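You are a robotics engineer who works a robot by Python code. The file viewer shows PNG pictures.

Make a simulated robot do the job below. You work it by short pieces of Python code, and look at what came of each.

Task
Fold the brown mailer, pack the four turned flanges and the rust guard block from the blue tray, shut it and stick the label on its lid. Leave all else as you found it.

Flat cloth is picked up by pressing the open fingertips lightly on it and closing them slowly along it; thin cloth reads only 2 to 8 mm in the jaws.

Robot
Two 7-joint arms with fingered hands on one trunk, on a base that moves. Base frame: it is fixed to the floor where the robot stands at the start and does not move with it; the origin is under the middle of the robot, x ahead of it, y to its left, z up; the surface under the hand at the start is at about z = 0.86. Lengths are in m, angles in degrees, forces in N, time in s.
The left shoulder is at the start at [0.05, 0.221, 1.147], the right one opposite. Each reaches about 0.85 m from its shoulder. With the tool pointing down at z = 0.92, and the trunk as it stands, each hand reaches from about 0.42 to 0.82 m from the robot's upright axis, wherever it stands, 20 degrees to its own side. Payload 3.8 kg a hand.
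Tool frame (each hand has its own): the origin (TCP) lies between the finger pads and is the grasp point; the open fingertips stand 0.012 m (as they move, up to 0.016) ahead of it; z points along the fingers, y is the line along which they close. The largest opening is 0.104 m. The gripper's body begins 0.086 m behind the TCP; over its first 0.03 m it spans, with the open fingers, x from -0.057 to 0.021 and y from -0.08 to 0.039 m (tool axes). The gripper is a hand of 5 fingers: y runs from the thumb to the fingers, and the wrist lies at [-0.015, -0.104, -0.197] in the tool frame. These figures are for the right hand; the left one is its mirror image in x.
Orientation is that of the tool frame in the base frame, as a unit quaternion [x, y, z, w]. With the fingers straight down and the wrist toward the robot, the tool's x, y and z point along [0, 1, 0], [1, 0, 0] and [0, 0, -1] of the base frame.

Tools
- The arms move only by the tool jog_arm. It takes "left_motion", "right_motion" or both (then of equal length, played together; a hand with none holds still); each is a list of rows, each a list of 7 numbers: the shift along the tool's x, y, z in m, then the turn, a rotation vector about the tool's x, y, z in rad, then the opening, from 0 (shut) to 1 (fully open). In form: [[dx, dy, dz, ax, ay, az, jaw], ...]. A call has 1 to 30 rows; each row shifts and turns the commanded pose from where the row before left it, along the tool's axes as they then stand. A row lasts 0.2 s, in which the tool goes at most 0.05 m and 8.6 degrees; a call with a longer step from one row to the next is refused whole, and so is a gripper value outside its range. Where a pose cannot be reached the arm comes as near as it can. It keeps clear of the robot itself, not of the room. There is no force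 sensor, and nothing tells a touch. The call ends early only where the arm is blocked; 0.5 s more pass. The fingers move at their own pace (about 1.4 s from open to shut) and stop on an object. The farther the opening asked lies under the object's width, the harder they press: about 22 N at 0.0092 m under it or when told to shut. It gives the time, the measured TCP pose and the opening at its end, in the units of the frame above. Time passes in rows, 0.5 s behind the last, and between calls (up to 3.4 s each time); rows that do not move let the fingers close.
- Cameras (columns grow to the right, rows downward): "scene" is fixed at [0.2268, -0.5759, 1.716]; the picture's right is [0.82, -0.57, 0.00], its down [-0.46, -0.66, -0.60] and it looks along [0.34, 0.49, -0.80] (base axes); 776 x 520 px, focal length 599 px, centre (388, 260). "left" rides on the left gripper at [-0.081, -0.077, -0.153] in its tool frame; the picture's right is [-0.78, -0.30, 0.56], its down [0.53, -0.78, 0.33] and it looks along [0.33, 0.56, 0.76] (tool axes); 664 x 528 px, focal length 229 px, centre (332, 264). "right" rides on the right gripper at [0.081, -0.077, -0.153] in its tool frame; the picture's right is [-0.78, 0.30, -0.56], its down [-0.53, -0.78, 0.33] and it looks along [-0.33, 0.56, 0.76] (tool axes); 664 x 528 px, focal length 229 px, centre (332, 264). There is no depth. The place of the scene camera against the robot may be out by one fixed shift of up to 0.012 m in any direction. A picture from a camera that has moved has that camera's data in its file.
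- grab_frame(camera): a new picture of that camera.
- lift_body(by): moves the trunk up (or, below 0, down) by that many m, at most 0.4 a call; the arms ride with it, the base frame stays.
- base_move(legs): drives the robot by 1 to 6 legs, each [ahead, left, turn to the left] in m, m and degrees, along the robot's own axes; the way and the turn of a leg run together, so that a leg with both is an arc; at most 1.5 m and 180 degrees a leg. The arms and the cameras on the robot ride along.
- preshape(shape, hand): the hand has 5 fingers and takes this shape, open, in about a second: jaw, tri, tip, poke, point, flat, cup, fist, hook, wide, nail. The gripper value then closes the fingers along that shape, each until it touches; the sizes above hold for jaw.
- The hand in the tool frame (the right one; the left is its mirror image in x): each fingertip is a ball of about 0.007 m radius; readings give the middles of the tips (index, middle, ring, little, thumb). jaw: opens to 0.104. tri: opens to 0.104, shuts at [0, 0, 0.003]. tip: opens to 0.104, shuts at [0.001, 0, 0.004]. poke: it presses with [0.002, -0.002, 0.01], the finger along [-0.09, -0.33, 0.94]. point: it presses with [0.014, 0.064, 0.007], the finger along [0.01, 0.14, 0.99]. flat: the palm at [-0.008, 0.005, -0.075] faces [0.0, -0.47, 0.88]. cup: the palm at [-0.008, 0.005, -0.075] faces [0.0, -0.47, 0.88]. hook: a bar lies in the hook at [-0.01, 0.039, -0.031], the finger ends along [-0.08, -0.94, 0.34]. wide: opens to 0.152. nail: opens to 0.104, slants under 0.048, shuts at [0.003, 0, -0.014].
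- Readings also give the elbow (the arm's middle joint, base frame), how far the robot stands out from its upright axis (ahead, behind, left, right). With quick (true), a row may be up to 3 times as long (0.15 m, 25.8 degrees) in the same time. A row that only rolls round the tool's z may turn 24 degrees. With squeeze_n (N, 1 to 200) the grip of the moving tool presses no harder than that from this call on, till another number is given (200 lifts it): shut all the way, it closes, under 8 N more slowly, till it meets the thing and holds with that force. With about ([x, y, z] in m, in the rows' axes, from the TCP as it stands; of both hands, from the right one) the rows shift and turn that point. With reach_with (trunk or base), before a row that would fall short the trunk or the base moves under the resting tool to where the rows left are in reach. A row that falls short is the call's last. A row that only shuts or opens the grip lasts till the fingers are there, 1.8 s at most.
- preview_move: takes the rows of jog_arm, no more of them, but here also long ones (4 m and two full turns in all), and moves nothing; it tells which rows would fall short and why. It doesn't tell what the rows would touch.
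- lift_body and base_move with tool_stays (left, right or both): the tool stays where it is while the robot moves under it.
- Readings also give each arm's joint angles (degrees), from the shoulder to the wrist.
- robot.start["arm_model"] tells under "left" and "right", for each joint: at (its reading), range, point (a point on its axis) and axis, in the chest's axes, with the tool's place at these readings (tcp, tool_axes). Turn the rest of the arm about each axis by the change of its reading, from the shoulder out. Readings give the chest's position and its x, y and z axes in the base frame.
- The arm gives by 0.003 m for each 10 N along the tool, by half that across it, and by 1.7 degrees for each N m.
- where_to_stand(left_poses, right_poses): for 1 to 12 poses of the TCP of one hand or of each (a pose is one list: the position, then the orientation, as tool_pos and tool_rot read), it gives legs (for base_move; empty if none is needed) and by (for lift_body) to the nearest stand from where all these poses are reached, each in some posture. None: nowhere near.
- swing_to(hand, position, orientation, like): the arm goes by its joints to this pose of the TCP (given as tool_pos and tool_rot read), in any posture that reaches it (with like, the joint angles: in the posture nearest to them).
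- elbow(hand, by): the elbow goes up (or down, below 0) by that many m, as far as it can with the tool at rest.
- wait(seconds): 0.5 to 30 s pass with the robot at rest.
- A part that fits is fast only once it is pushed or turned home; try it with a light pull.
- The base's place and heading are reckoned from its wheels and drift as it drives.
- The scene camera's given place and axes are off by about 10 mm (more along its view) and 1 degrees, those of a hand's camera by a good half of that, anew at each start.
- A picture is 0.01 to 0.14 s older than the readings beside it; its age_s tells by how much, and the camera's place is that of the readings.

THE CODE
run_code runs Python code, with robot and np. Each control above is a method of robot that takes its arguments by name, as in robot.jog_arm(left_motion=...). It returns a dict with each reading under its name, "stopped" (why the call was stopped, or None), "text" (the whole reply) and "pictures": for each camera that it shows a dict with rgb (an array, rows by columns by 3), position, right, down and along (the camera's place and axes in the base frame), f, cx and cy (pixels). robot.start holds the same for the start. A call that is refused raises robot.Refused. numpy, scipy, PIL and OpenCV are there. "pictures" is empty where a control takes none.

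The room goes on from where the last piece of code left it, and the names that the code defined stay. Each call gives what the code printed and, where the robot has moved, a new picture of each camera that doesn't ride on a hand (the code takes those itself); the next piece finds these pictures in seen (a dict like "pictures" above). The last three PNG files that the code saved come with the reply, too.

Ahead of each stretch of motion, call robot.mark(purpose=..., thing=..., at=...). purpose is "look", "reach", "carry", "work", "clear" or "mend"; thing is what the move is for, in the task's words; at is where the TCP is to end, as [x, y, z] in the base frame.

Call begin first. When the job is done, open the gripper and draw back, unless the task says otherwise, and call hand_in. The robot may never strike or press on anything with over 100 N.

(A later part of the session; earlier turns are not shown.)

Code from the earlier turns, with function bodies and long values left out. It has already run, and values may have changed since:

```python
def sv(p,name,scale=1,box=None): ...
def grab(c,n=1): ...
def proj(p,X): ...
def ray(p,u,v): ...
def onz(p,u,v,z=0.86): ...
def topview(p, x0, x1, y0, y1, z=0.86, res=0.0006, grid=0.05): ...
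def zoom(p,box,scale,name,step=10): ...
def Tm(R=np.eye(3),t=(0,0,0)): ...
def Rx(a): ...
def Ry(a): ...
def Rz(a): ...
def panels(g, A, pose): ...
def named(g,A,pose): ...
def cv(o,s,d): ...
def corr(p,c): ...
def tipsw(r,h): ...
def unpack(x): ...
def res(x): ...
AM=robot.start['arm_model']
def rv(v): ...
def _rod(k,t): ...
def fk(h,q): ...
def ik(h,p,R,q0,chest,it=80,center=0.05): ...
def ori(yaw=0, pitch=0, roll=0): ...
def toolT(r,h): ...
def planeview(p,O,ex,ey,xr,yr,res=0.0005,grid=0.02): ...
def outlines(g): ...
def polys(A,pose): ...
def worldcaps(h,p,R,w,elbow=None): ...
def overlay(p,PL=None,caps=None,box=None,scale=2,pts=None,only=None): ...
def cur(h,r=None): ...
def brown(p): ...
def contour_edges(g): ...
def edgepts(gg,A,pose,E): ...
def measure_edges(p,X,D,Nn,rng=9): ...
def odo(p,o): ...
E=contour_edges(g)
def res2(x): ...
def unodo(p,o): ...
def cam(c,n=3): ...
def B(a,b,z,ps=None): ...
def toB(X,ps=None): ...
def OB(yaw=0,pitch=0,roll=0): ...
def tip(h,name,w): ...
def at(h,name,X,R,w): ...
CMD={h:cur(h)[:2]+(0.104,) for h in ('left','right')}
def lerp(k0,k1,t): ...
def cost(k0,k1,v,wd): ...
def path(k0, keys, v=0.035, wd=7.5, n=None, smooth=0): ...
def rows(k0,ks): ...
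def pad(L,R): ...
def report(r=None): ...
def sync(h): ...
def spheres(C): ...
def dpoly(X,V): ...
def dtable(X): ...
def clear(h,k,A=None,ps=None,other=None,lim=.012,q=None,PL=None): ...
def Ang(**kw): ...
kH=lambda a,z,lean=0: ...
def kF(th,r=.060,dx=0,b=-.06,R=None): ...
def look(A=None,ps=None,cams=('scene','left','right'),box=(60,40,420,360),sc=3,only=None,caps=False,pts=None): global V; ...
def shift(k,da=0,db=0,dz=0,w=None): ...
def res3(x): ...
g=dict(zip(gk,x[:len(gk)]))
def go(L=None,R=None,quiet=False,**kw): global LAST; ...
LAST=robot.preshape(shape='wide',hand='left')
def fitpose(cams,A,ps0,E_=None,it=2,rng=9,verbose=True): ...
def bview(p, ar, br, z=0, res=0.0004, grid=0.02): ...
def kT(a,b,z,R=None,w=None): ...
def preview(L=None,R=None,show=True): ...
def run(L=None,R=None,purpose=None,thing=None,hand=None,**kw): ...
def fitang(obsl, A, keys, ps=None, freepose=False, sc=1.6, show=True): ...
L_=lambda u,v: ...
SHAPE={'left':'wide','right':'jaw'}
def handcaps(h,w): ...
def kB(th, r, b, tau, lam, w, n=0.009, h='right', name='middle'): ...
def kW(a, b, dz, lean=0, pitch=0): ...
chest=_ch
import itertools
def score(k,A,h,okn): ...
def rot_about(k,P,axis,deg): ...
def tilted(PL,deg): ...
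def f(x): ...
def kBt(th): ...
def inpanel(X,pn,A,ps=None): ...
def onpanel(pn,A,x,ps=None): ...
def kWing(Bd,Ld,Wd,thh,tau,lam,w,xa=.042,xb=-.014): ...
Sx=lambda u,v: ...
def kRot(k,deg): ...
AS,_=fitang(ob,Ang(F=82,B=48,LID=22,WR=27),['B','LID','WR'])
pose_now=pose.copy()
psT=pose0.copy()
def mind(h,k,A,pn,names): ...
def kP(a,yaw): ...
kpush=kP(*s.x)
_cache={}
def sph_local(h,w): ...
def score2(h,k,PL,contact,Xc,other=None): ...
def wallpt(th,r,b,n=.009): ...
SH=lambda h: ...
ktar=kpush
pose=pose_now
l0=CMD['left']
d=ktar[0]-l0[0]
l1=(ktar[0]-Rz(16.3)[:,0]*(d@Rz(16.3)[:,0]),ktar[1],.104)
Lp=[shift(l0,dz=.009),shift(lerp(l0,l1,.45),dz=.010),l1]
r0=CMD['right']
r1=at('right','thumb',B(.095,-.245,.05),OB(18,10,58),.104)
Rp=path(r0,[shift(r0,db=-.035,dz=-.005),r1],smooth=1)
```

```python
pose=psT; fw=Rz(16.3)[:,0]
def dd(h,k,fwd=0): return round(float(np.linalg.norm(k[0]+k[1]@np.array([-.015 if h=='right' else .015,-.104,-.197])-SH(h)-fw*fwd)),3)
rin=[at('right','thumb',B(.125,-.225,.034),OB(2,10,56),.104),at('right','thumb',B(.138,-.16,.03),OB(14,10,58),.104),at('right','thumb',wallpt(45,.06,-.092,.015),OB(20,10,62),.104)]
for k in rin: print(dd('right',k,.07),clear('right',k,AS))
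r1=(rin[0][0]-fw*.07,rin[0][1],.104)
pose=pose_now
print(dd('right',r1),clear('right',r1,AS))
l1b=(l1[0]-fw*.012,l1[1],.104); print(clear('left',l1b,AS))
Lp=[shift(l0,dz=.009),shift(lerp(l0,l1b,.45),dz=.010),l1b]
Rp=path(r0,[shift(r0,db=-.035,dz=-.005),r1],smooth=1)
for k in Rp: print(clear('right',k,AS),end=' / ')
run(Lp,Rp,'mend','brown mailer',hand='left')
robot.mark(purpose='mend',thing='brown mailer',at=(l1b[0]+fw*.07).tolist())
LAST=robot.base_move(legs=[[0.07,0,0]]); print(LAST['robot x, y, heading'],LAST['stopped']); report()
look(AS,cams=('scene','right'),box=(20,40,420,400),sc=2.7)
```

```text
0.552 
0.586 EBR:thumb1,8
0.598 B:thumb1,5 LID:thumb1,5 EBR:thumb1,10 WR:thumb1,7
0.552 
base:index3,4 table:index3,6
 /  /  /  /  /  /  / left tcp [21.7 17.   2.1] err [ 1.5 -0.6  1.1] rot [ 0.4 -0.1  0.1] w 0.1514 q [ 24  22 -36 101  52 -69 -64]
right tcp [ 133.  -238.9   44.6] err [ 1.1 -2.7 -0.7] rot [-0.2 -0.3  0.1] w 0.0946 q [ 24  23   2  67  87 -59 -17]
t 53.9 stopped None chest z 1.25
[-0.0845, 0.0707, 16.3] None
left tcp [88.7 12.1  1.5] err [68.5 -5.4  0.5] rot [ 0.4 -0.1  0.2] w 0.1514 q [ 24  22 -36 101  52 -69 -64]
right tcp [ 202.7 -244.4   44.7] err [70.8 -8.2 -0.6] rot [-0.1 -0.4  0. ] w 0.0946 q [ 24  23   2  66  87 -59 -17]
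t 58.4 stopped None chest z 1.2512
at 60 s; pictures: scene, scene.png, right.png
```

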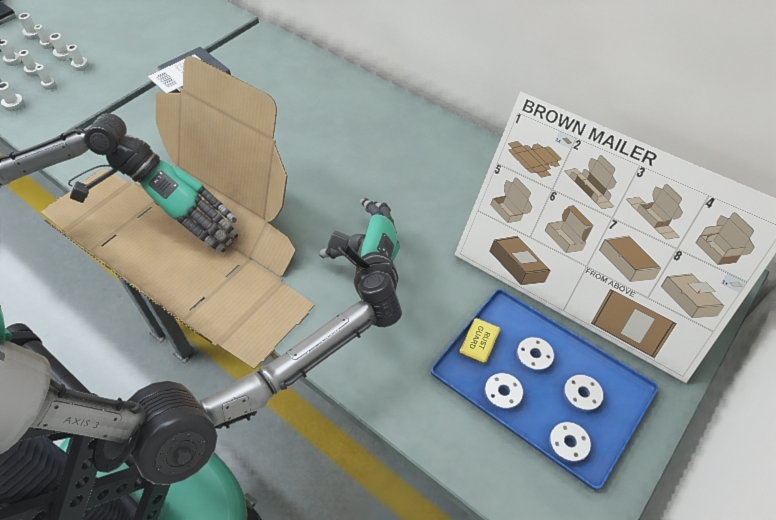

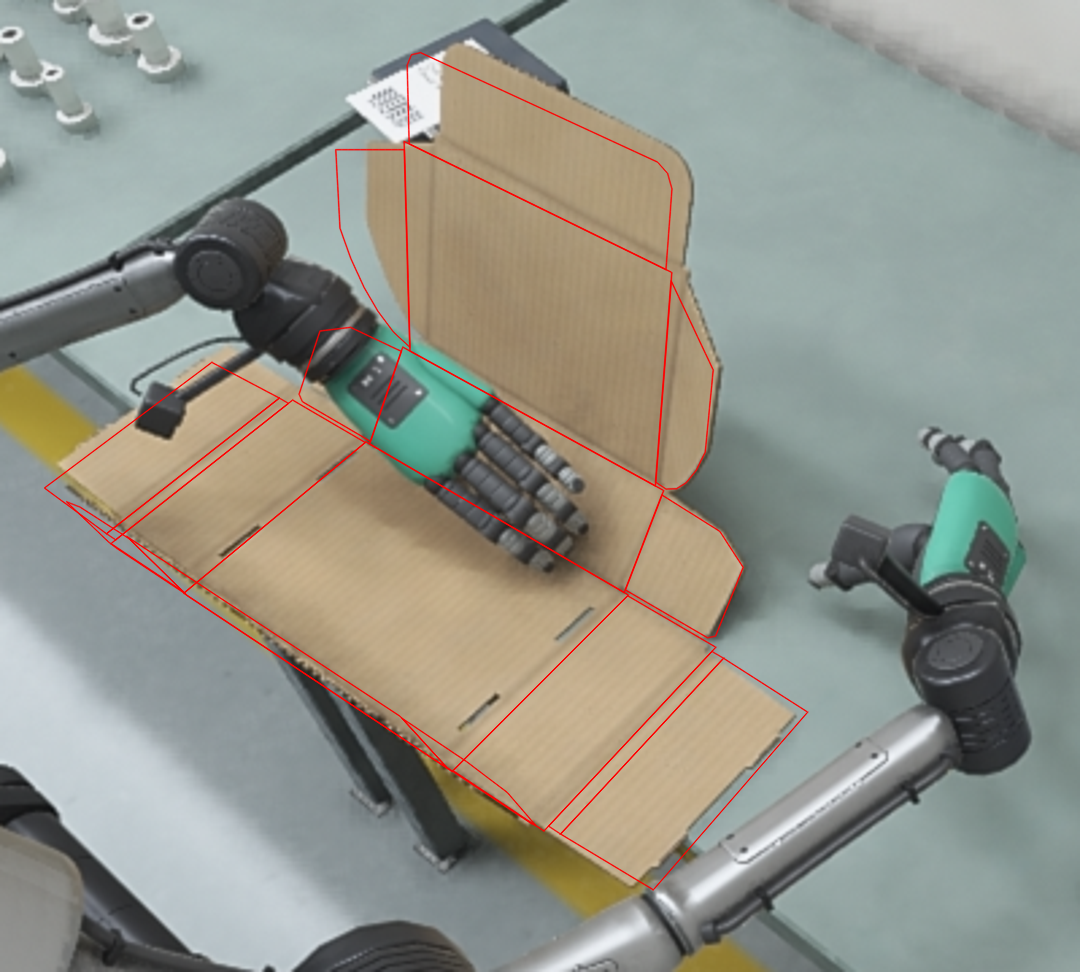

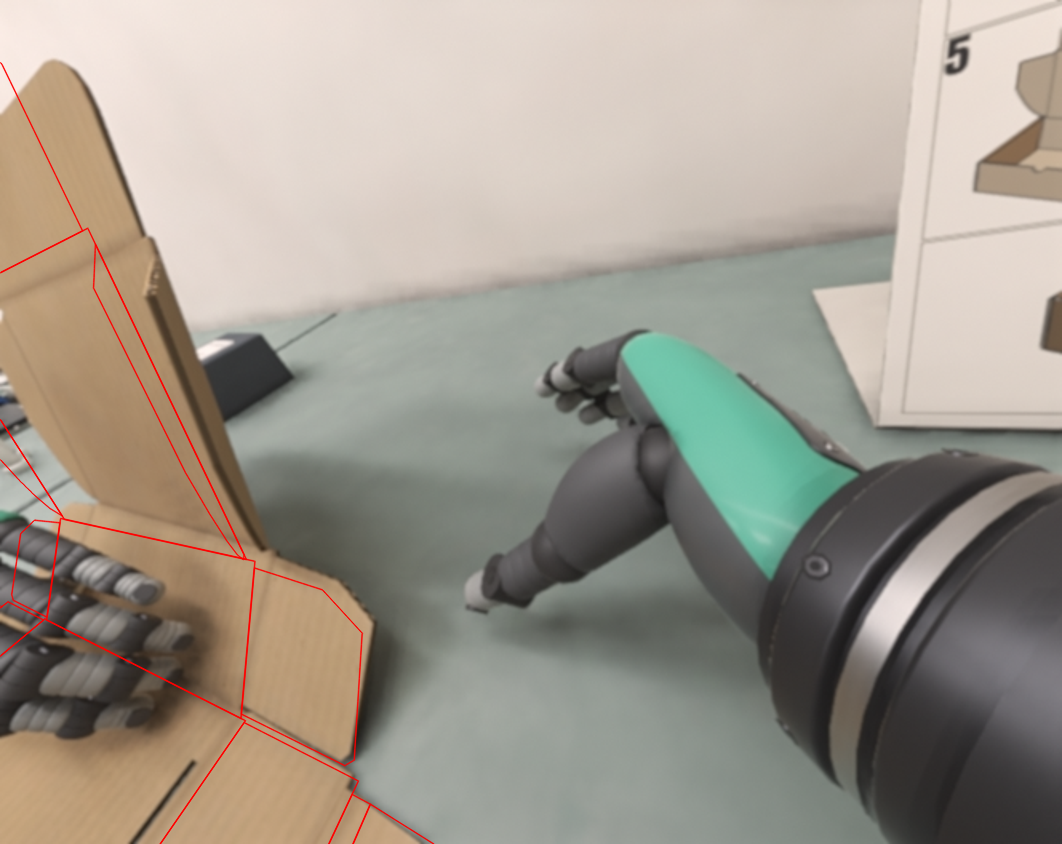

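```python
sync('left'); sync('right')
Lp=path(CMD['left'],[ktar],v=.011)
run(Lp,[CMD['right']],'mend','brown mailer',hand='left')
pose=psT.copy()
V={c:cam(c) for c in ('scene','right')}
Efit=[e for e in E if e[0] in('IL','IR','EBR')]
pose=fitpose([V['scene']],AS,pose,Efit,it=3,rng=10)
look(AS,cams=('scene','right'),box=(20,40,420,400),sc=2.7)
```

```text
left tcp [125.3   7.1   0.3] err [-0.8 -0.6 -0.7] rot [ 0.4 -0.   0.2] w 0.1521 q [ 29  18 -36  92  54 -69 -68]
right tcp [ 200.9 -244.2   46.7] err [-1.8  0.2  2. ] rot [-0.1  0.1 -0. ] w 0.0946 q [ 24  23   2  67  87 -59 -17]
t 64.1 stopped None chest z 1.2512
fit [15] rms 0.99 rel start [-102.2    4.6    0. ] -2.1
at 68 s; pictures: scene, scene.png, right.png
```

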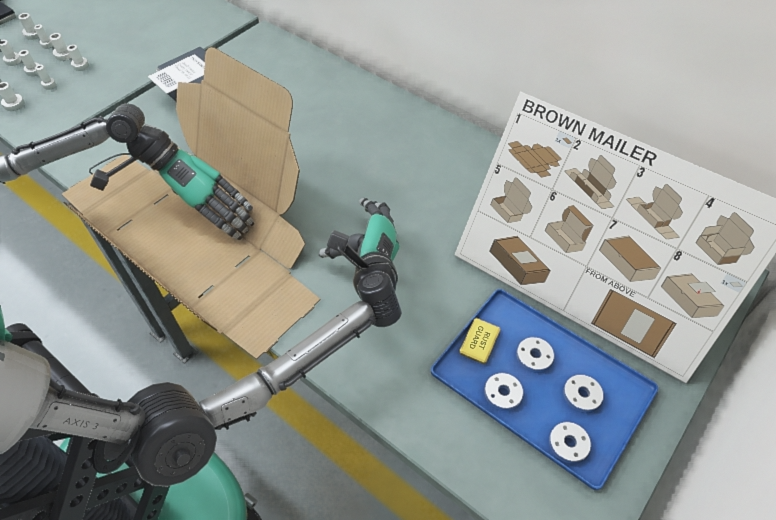

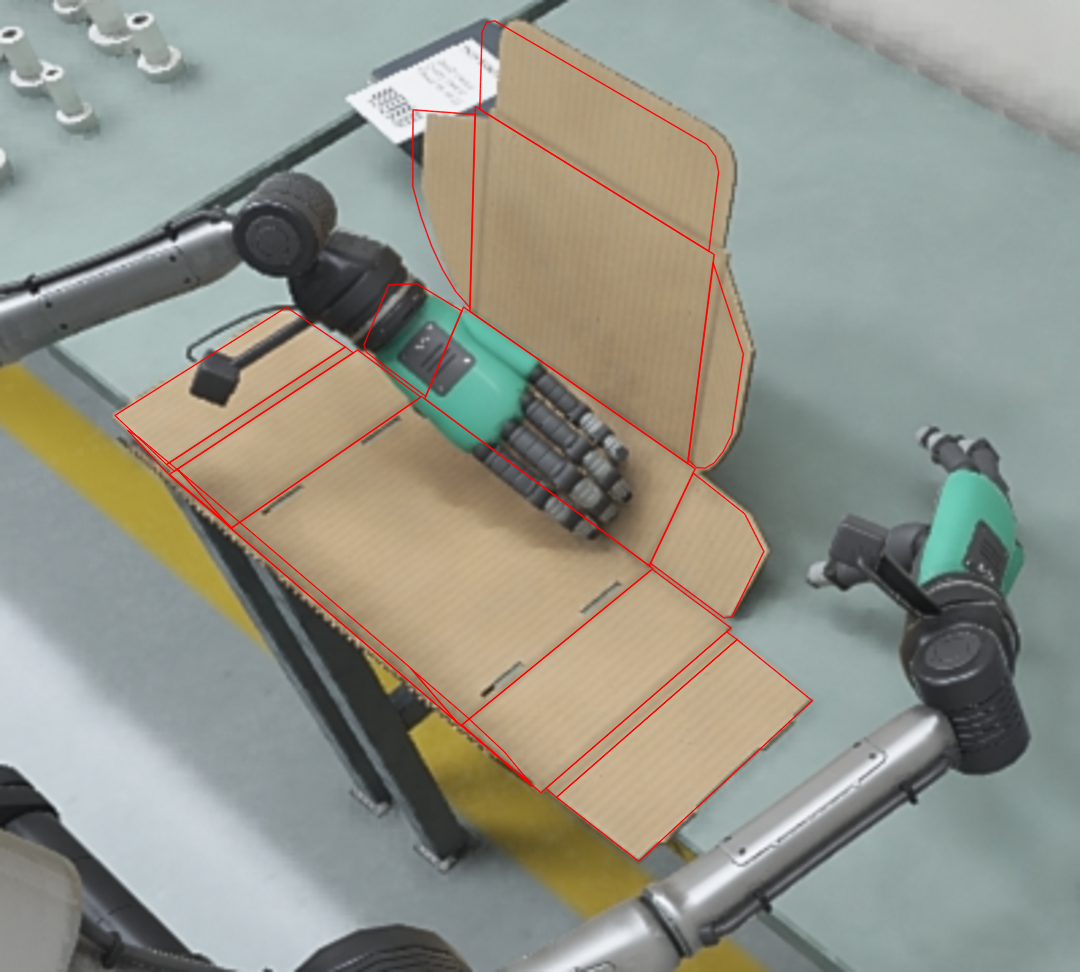

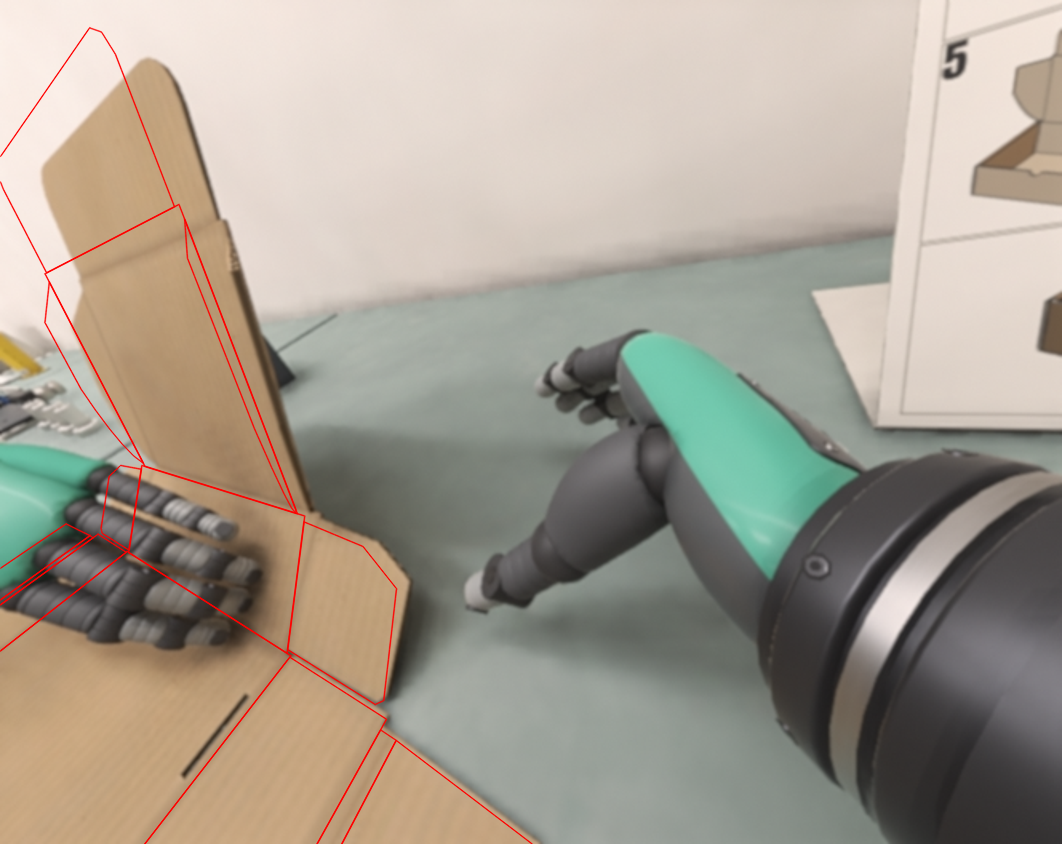

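```python
Sx=lambda u,v:(20+u/2.7,40+v/2.7)
s_,r_=V['scene'],V['right']
ob=[(s_,'wAL',Sx(425,115)),(s_,'lFL',Sx(492,114)),(s_,'lFR',Sx(728,254)),(s_,'EBRc',Sx(771,549)),(r_,'EBRc',L_(410,580)),(r_,'lFR',L_(226,221)),(r_,'lHR',L_(313,510)),(r_,'bBR',L_(290,654)),(r_,'slot1R',L_(246,696)),(r_,'slot2R',L_(184,776)),(s_,'slot1R',Sx(620,584)),(s_,'slot2R',Sx(582,612)),(s_,'slot1L',Sx(399,419)),(s_,'slot4L',Sx(264,512)),(s_,'iBR',Sx(812,700)),(s_,'iFR',Sx(639,860)),(s_,'EFRc',Sx(527,792))]
AS,pose=fitang(ob,AS,['B','LID','F'],freepose=True)
WT=.0946
def kTh(X,R,h='right'): return (np.asarray(X)-R@np.array(LAST[h+'_fingertips'][4]),R,CMD[h][2])
lc=kW(-.012,.055,.012,30); ld=kW(-.012,.055,-.009,30,-2.5)
l0=CMD['left']
Lp=path(l0,[shift(l0,da=-.05,db=.015,dz=.004),lc],v=.025,smooth=1)+[lerp(lc,ld,t) for t in (.45,.75,1)]
for k in Lp[::2]: print(clear('left',k,AS,lim=.004),end=' / ')
Bd=AS['B']
rin=[kTh(B(.140,-.16,.027),OB(14,10,59)),kTh(wallpt(Bd,.06,-.092,.016),OB(21,10,64))]
Rp=path(CMD['right'],rin,v=.018,smooth=1)
for k in Rp[::2]+Rp[-1:]: print(clear('right',(k[0],k[1],WT),AS,lim=.008),end=' / ')
print(preview(Lp,Rp))
```

```text
{'B': 36.7, 'LID': 30.7, 'F': 52.4} [-0.4  0.2  0.6] res [  0.6  -0.5  -0.4  -1.6   0.9  -0.   -0.3   0.3  -0.9   0.6  -0.3   0.7   0.7   0.7  -0.5  -1.2   0.6   0.5   0.2   0.1   0.3  -0.2   1.1   0.4   0.    0.
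  -0.2   1.    0.6  -1.    1.2  -0.4 -18.6  -0.7]
 /  /  / base:index3,-7 SL:thumb3,-3 table:index3,-10 /  / EBR:thumb3,7 / EBR:thumb3,6 / EBR:thumb1,6 / B:thumb1,5 LID:thumb1,6 EBR:thumb1,7 WR:thumb1,7 / B:thumb1,6 LID:thumb1,6 table:little3,7 / preview(10 rows): every row is in reach
True
at 70 s; pictures: scene
```

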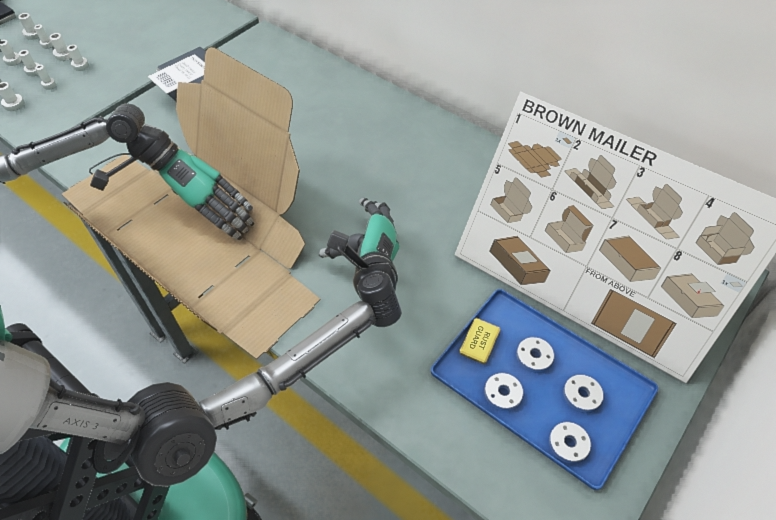

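```python
AS['F']=78
run(Lp,Rp,'reach','back wall of the mailer')
print(toB(tipsw(LAST,'left'))[[0,4]]*1000,toB(tipsw(LAST,'right'))[4]*1000)
look(AS,cams=('scene','right'),box=(20,40,420,400),sc=2.7)
```

```text
left tcp [-3.9 50.7 -7.1] err [-0.7 -3.8  9.2] rot [-2.5 -0.6  0.1] w 0.1521 q [  5  33 -32 119  43 -56 -62]
right tcp [192.4 -73.6  34.5] err [-0.6 -1.3  0.1] rot [-0.2  0.3 -0.1] w 0.0946 q [ 44   8  -6  36  90 -69 -32]
t 75.2 stopped None chest z 1.2512
[[-14.9386 -34.4837   4.3197]
 [-11.5948 134.7271   6.4445]] [138.6147 -94.2335  23.5017]
at 77 s; pictures: scene, scene.png, right.png
```

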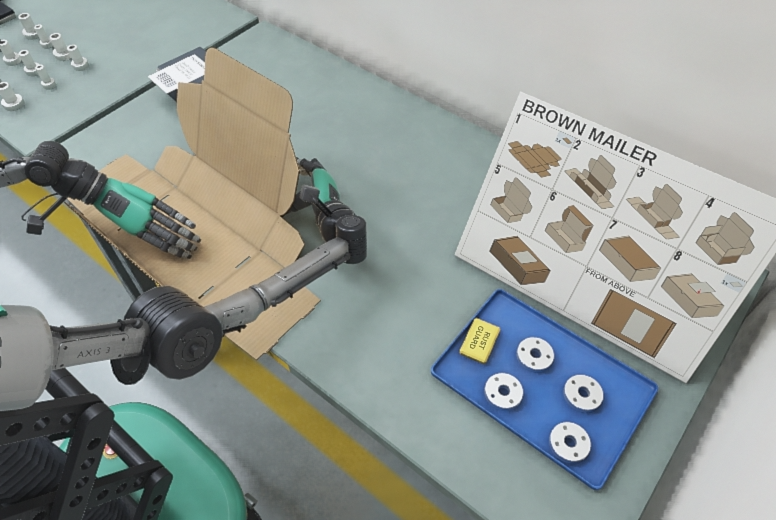

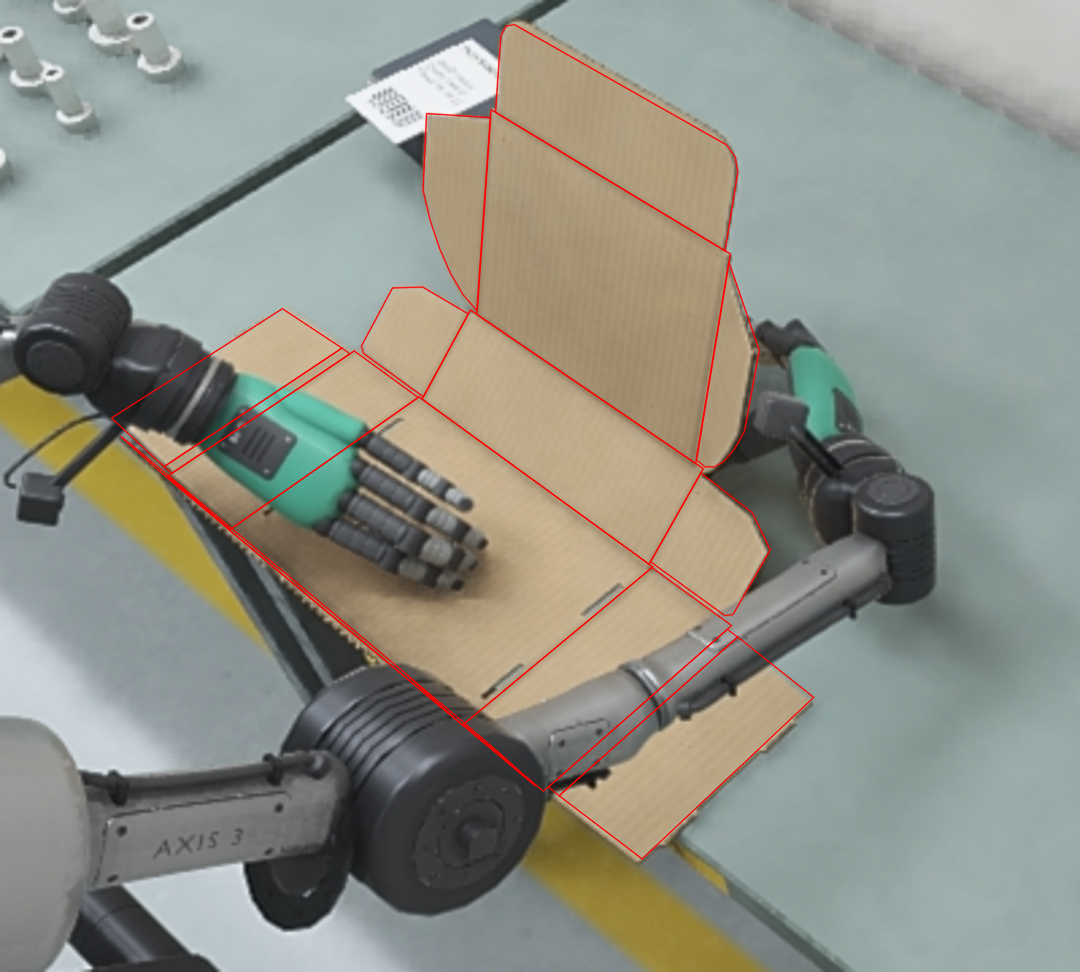

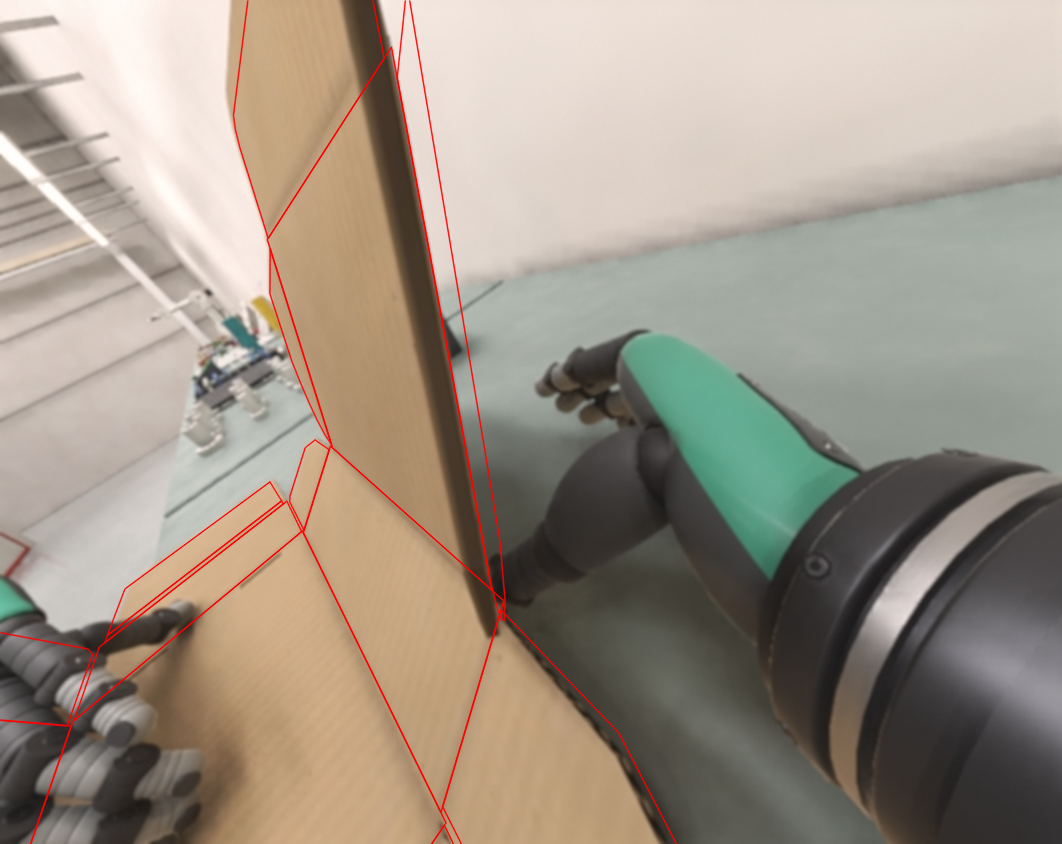

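```python
AS['WR']=31
KO=np.array([(37,21,10,64),(60,17,8,58),(85,10,5,50),(130,5,10,42)])
def kO(th,n=.0095): return kTh(wallpt(th,.06,-.092,n),OB(*[np.interp(th,KO[:,0],KO[:,i]) for i in (1,2,3)]))
for th in (37,50,65,80,100,115,128):
    A=dict(AS); A['B']=th; A['LID']=min(31,131-th); k=kO(th)
    print(th,clear('right',(k[0],k[1],WT),A,other=cur('left'),lim=.007),'||',clear('left',cur('left'),A,lim=.007))
Rp=[kO(t) for t in (39,47,56,65,74,83,92,100)]
run(None,Rp,'work','back wall of the mailer')
print(toB(tipsw(LAST,'left'))[[0,4]]*1000,toB(tipsw(LAST,'right'))[4]*1000)
A=dict(AS); A['B']=100
look(A,cams=('scene','right'),box=(20,40,420,400),sc=2.7)
```

```text
37 B:thumb1,-1 LID:thumb1,-1 WR:thumb1,3 || base:index3,-6 SL:thumb3,-3 table:index3,-4
50 B:thumb1,2 LID:thumb1,2 WR:cam,2 || base:index3,-6 SL:thumb3,-3 table:index3,-4
65 B:thumb1,5 LID:thumb1,5 || base:index3,-6 SL:thumb3,-3 table:index3,-4
80 B:thumb3,6 || base:index3,-6 SL:thumb3,-3 table:index3,-4
100 B:thumb3,6 || base:index3,-6 SL:thumb3,-3 table:index3,-4
115 B:thumb3,6 || base:index3,-6 SL:thumb3,-3 WL:j6,6 table:index3,-4
128 B:thumb3,6 || base:index3,-6 LID:flange,-3 T:j6,6 SL:thumb3,-3 WL:flange,-7 table:index3,-4
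left tcp [-3.  47.4 -4.3] err [ 0.3 -7.2 12. ] rot [-3.6 -0.3  0.6] w 0.1521 q [  5  33 -31 119  44 -55 -62]
right tcp [135.7 -84.7  71.2] err [-1.4 -1.5  2.6] rot [-0.  -0.3 -0.1] w 0.0954 q [ 18  20 -13  94  62 -54  12]
t 81.2 stopped None chest z 1.251
[[-14.94   -34.7818   6.0007]
 [-11.7095 132.8248   7.9216]] [ 82.7803 -89.5832  64.0877]
at 83 s; pictures: scene, scene.png, right.png
```

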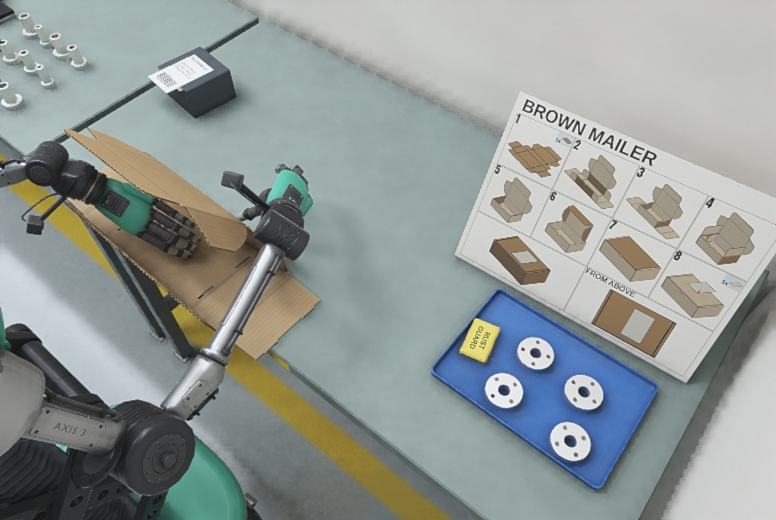

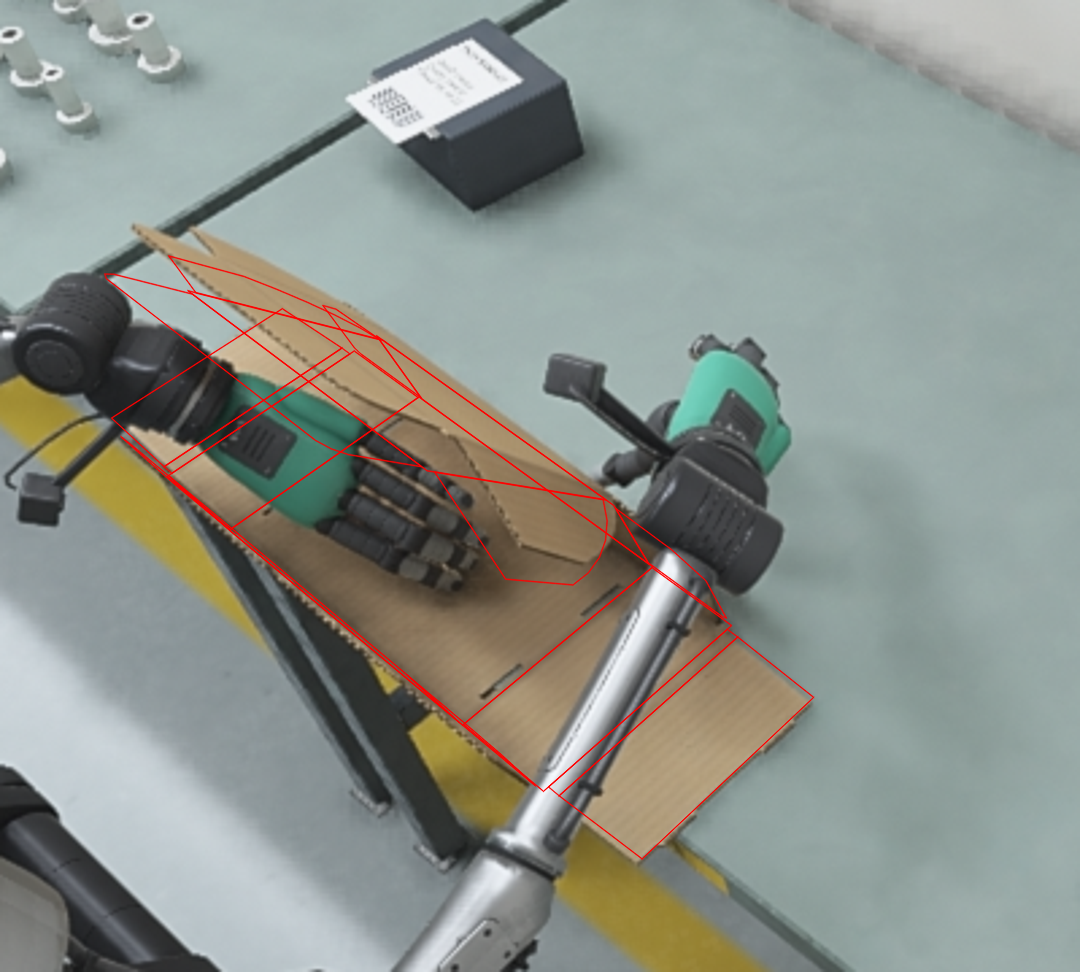

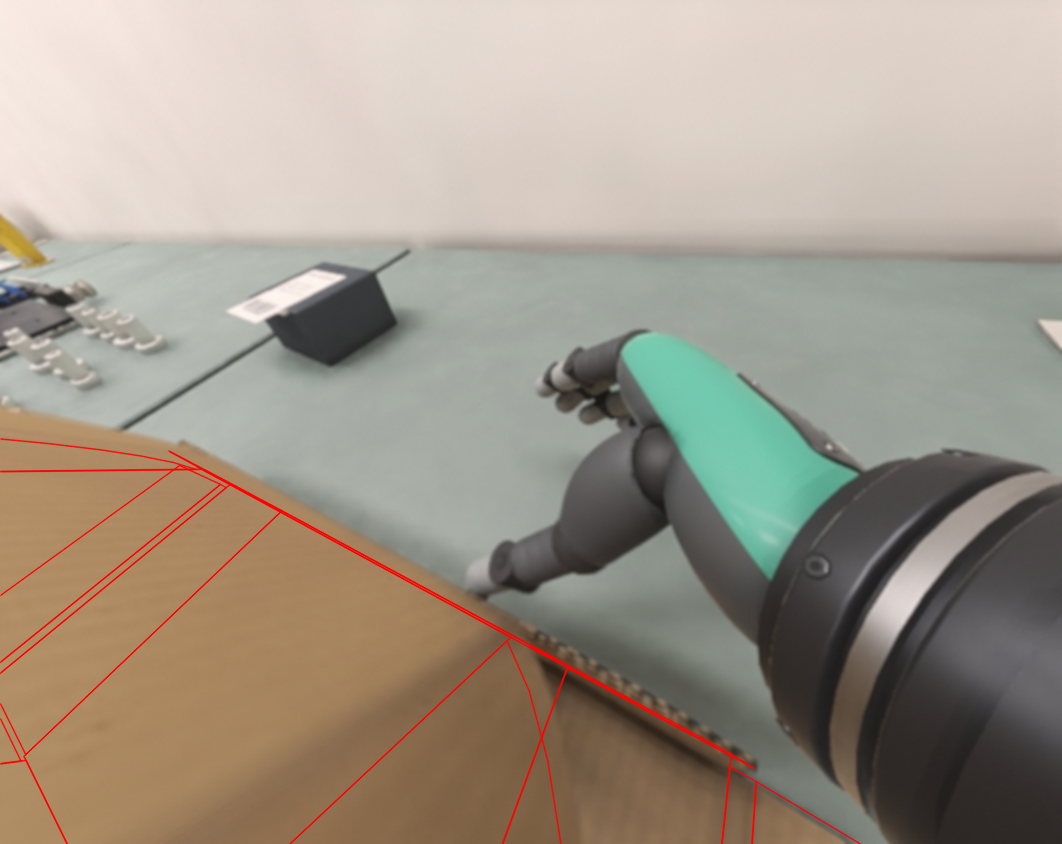

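```python
Rp=[kO(t) for t in (107,114,121,127,132)]
run(None,Rp,'work','back wall of the mailer')
print(toB(tipsw(LAST,'left'))[[0,4]]*1000,toB(tipsw(LAST,'right'))[4]*1000)
A=dict(AS); A['B']=128; A['LID']=5
look(A,cams=('scene','right'),box=(20,40,420,400),sc=2.7)
```

```text
left tcp [-4.  49.2 -3.9] err [-0.8 -5.4 12.4] rot [-3.4 -0.2  0.1] w 0.1515 q [  5  33 -32 119  44 -56 -62]
right tcp [100.9 -90.6  65.1] err [ 0.7 -0.5  4. ] rot [-0.1 -0.  -0.1] w 0.0977 q [  8  22 -12 107  51 -50  18]
t 86.7 stopped None chest z 1.251
[[-16.6312 -33.4756   5.2962]
 [-12.3534 133.9731   6.2961]] [ 45.7134 -91.9558  56.    ]
at 88 s; pictures: scene, scene.png, right.png
```

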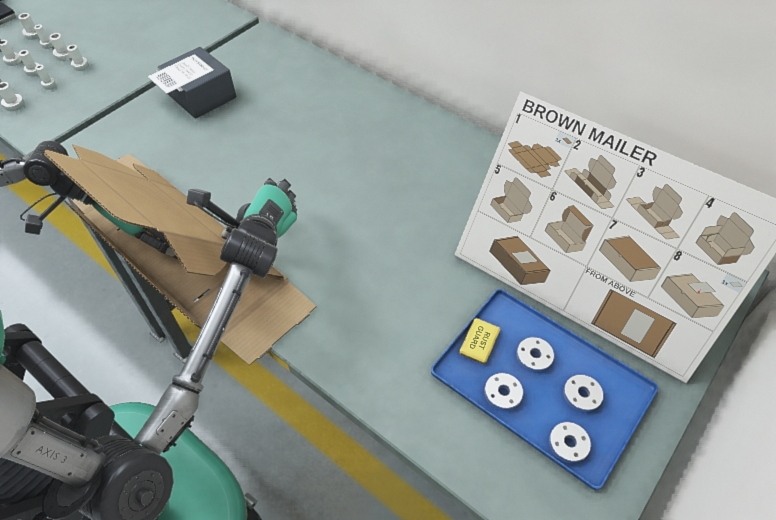

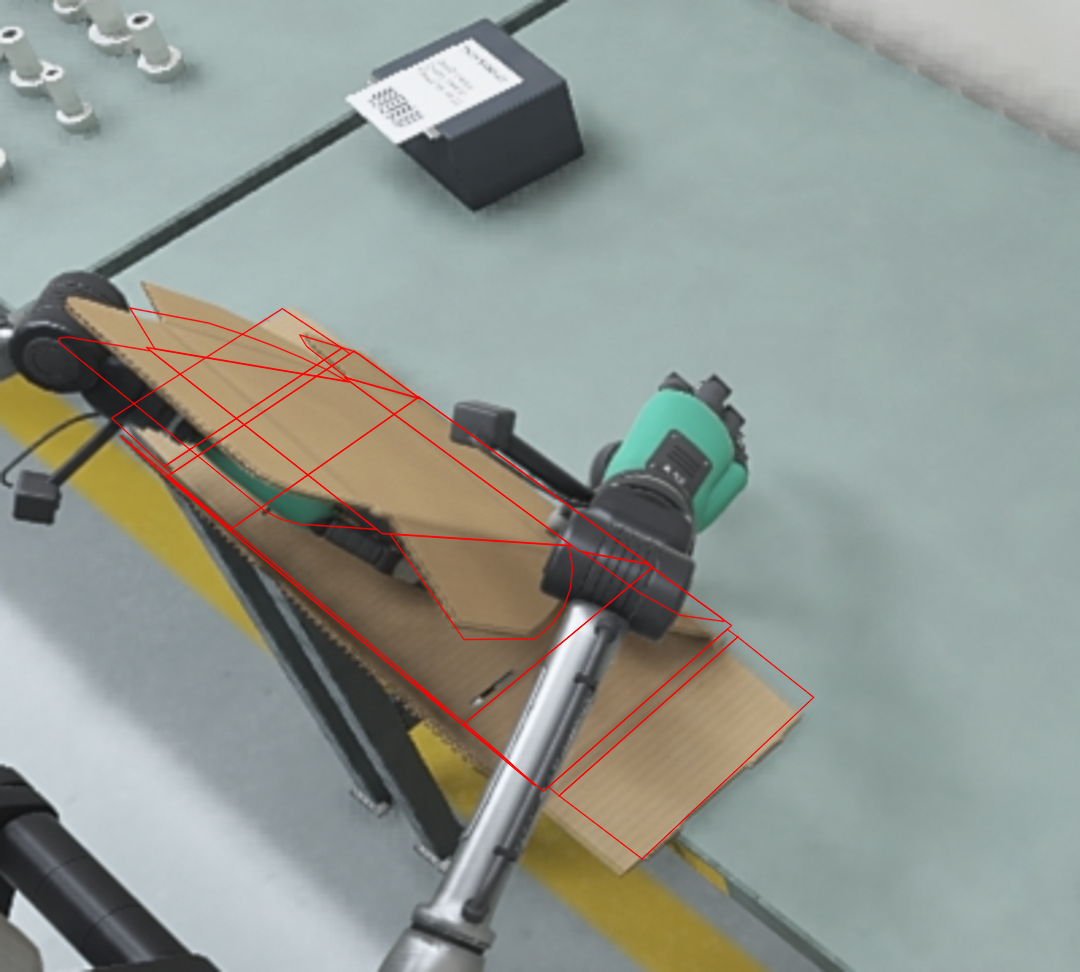

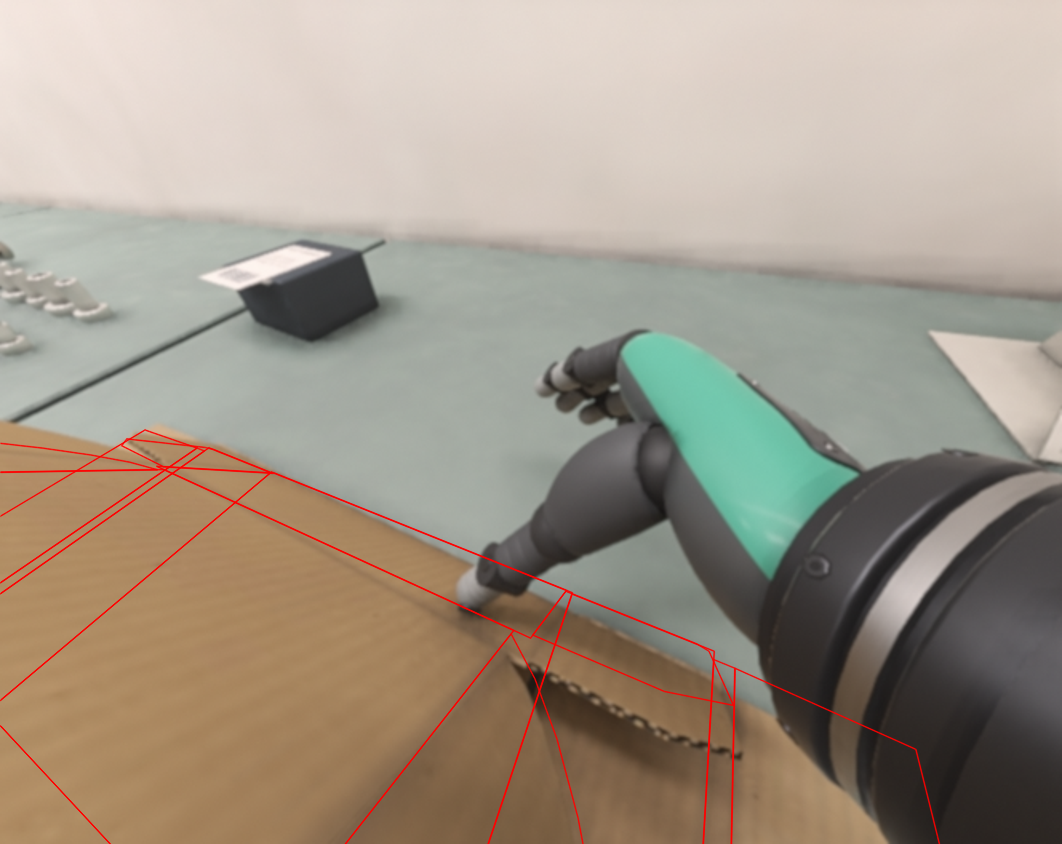

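```python
s_,r_=V['scene'],V['right']
ob=[(s_,'iBR',Sx(800,713)),(s_,'iFR',Sx(620,874)),(s_,'slot3R',Sx(512,674)),(s_,'slot4R',Sx(472,705)),(s_,'iBL',Sx(291,307)),(r_,'EBRc',L_(740,755)),(r_,'bTopR',L_(520,664)),(s_,'wAL',Sx(142,283)),(s_,'lFL',Sx(163,322))]
A,pose=fitang(ob,A,['B','LID'],freepose=True)
def earpt(e,A,l,z,n):
    sg=-1 if e[1]=='F' else 1; s=1 if e[2]=='L' else -1
    return onpanel(e,A,(sg*z,s*l,-n))
A=dict(AS); A.update(B=84,LID=20)
ke=kTh(earpt('EBR',A,.058,.04,.024),OB(5,5,45))
Rp=path(CMD['right'],[kO(120),kO(108),kO(96),kTh(wallpt(86,.058,-.105,.016),OB(8,5,48)),kTh(wallpt(82,.05,-.14,.022),OB(6,5,46)),ke],v=.017)
run(None,Rp,'clear','back wall of the mailer')
look(A,cams=('scene','right'),box=(20,40,420,400),sc=2.7)
```

```text
{'B': 128.2, 'LID': -2.3} [-4.7 -1.8 -2.3] res [-0.1  1.4 -0.4  0.4 -0.3 -0.4 -0.4 -0.3  0.3 -0.1 -0.4 -2.1  2.7  2.7  0.   0.4 -2.2 -1.3]
left tcp [-2.5 48.6 -4.8] err [-2.1 -6.5 11.5] rot [-3.5 -0.3 -0.6] w 0.1515 q [  5  34 -32 119  45 -56 -63]
right tcp [ 162.2 -177.2   42.8] err [-2.2 -1.   1.4] rot [ 0.1 -0.1  0.1] w 0.0947 q [ 16  26  -6  88  69 -54   6]
t 90.4 stopped None chest z 1.2514
at 92 s; pictures: scene, scene.png, right.png
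```

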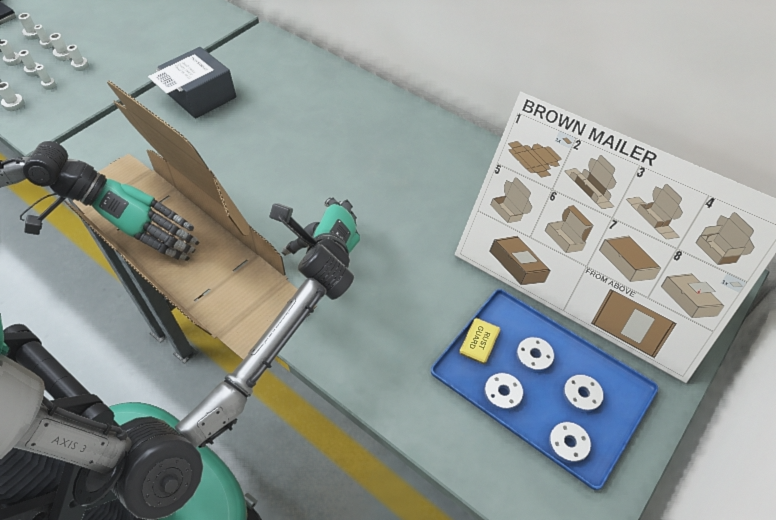

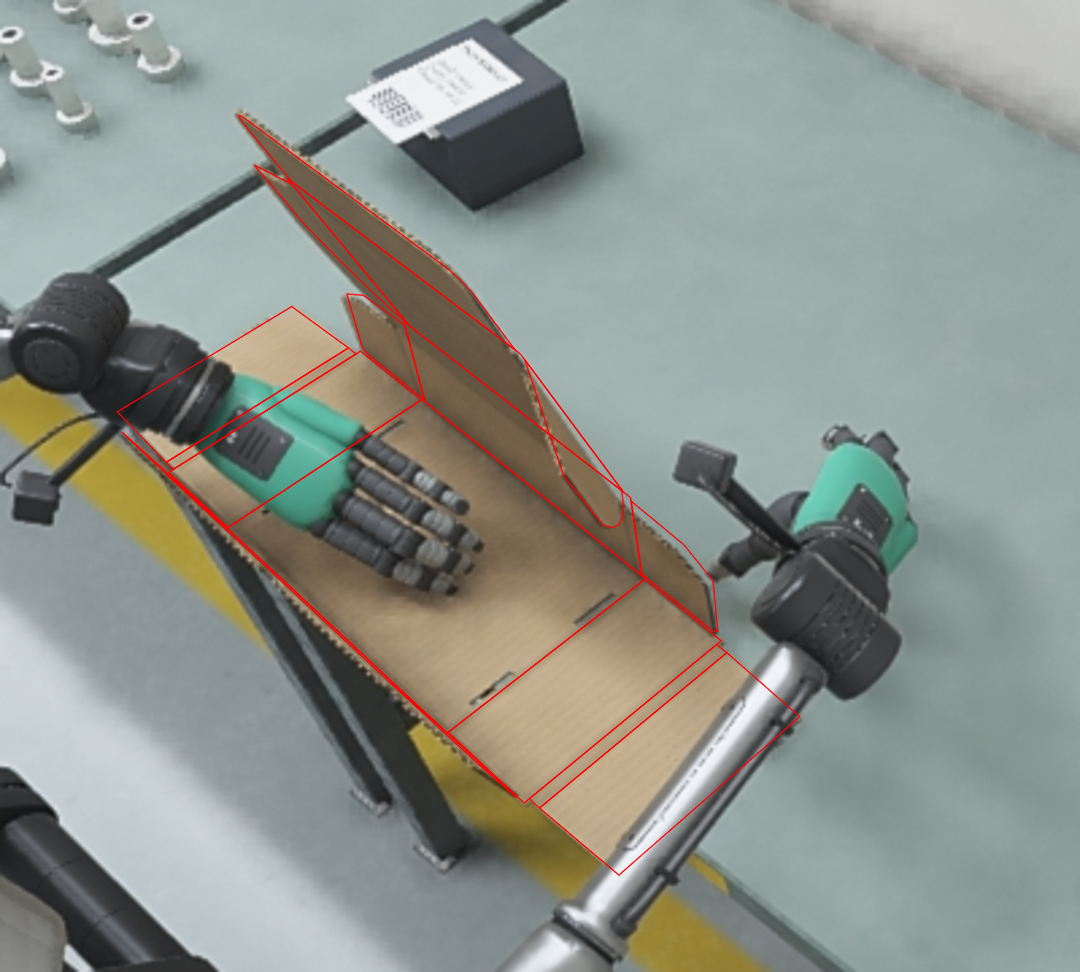

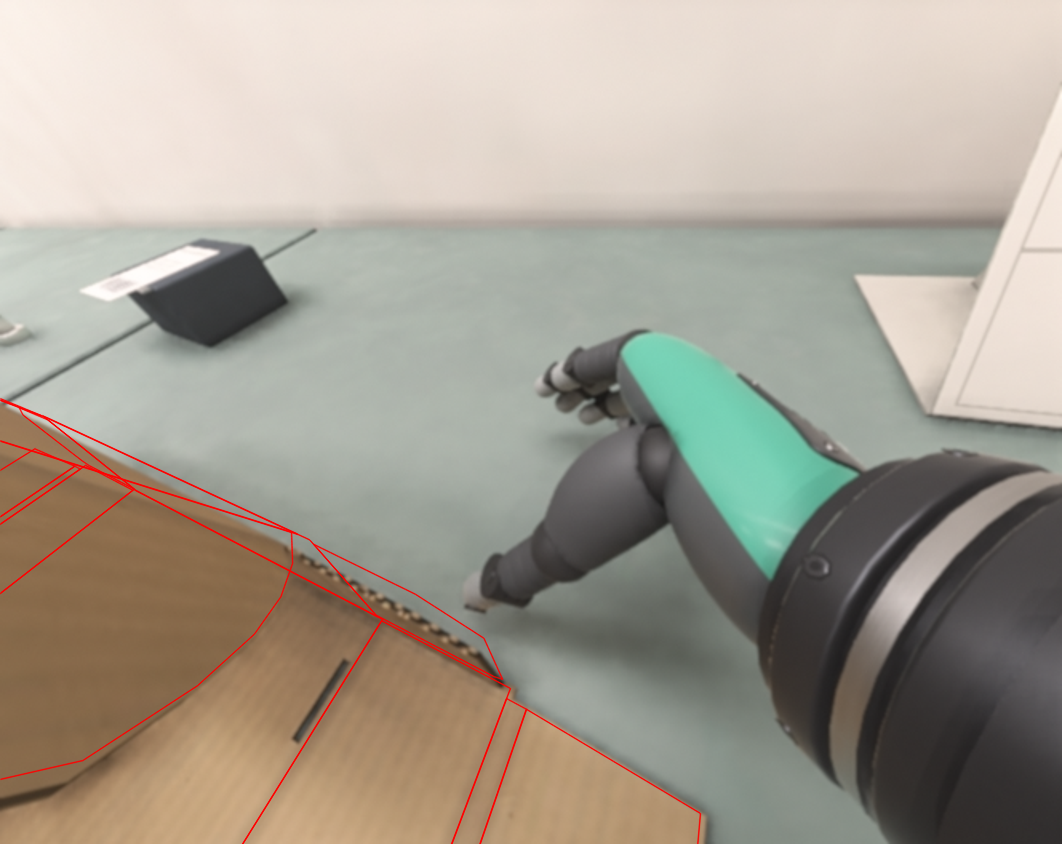

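```python
s_,r_=V['scene'],V['right']
Lc=cam('left'); 
ob=[(s_,'wAL',Sx(257,168)),(s_,'wAR',Sx(527,400)),(s_,'wBR',Sx(561,474)),(s_,'lFR',Sx(517,352)),(s_,'tCL',Sx(241,115)),(s_,'EBLc',Sx(343,298)),(s_,'EBRc',Sx(708,592)),(r_,'EBRc',L_(478,656)),(r_,'bTopR',L_(290,551)),(r_,'wBR',L_(62,793))]
A=dict(AS); A.update(B=90,LID=13)
AS,_=fitang(ob,A,['B','LID','WR','WL'])
sv(overlay(Lc,polys(AS,pose),None,None,1.6),'left.png')
def kTw(W,pit,rol,sI=.118,lI=.010,w=.05,extra=0,A=None):
    # right hand in the wing's frame: index tip behind it near the crease, thumb before it near the edge
    A=dict(A or AS); A['WR']=W; T=panels(g,A,pose)['WR']
    s,bb,nin=T[:3,0],T[:3,1],T[:3,2]
    R0=np.stack([nin,bb,-s],1)       # tool x to the front, y toward the lid, z down
    dist=(w+.014)*np.cos(np.radians(pit)); dg=np.degrees(np.arcsin((.018+extra)/dist))
    R=rv(s*np.radians(-dg))@R0@Rx(-pit)@Ry(rol)
    X=T[:3,3]+s*sI-bb*lI-nin*(.009+extra/2)
    return (X-R@tip('right','index',w),R,w),A
for pit in (15,25,35):
  for rol in (0,):
    for W in (30,-10,-50):
        k,A=kTw(W,pit,rol); print(pit,rol,W,(inpanel(k[0]+k[1]@tip('right','thumb',.05),'WR',A)*1000).round(),clear('right',k,A,lim=.008,q=np.array(LAST['right_joint angles'])))
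```

```text
{'B': 89.5, 'LID': 12.9, 'WR': 27.5, 'WL': -4.3} [] res [-1.  -2.3 13.7 27.8 15.  19.4 -0.6  1.2 -0.3  1.3 -1.  -0.2 -0.5 -2.4 -0.9 -1.1  3.1  3.3 -4.4 -3.9]
15 0 30 [103. -71.   3.] q[2, 47, -5, 138, 48, -56, -3] LID:index1,3 T:index1,8 WR:index2,-2
15 0 -10 [103. -71.   3.] q[28, 44, -14, 111, 89, -76, -54] LID:index1,3 T:index1,7 WR:index2,-2
15 0 -50 [103. -71.   3.] q[58, 34, -37, 80, 101, -102, -85] LID:index1,3 T:index1,5 WR:index2,-2
25 0 30 [ 92. -68.   3.] q[-9, 43, 0, 138, 50, -42, -13] LID:index2,6 WR:index2,-3
25 0 -10 [ 92. -68.   3.] q[21, 40, -7, 109, 95, -74, -62] LID:index2,6 WR:index2,-3
25 0 -50 [ 92. -68.   3.] q[56, 31, -33, 73, 106, -104, -89] LID:index2,6 WR:index2,-3
35 0 30 [ 83. -62.   4.] q[-17, 39, 1, 136, 56, -26, -25] LID:index3,6 WR:index2,-5
35 0 -10 [ 83. -62.   4.] q[15, 34, -1, 106, 101, -73, -70] LID:index3,6 WR:index2,-5
35 0 -50 [ 83. -62.   4.] q[53, 28, -28, 67, 110, -106, -92] LID:index3,6 WR:index2,-5
at 95 s; pictures: left.png
```

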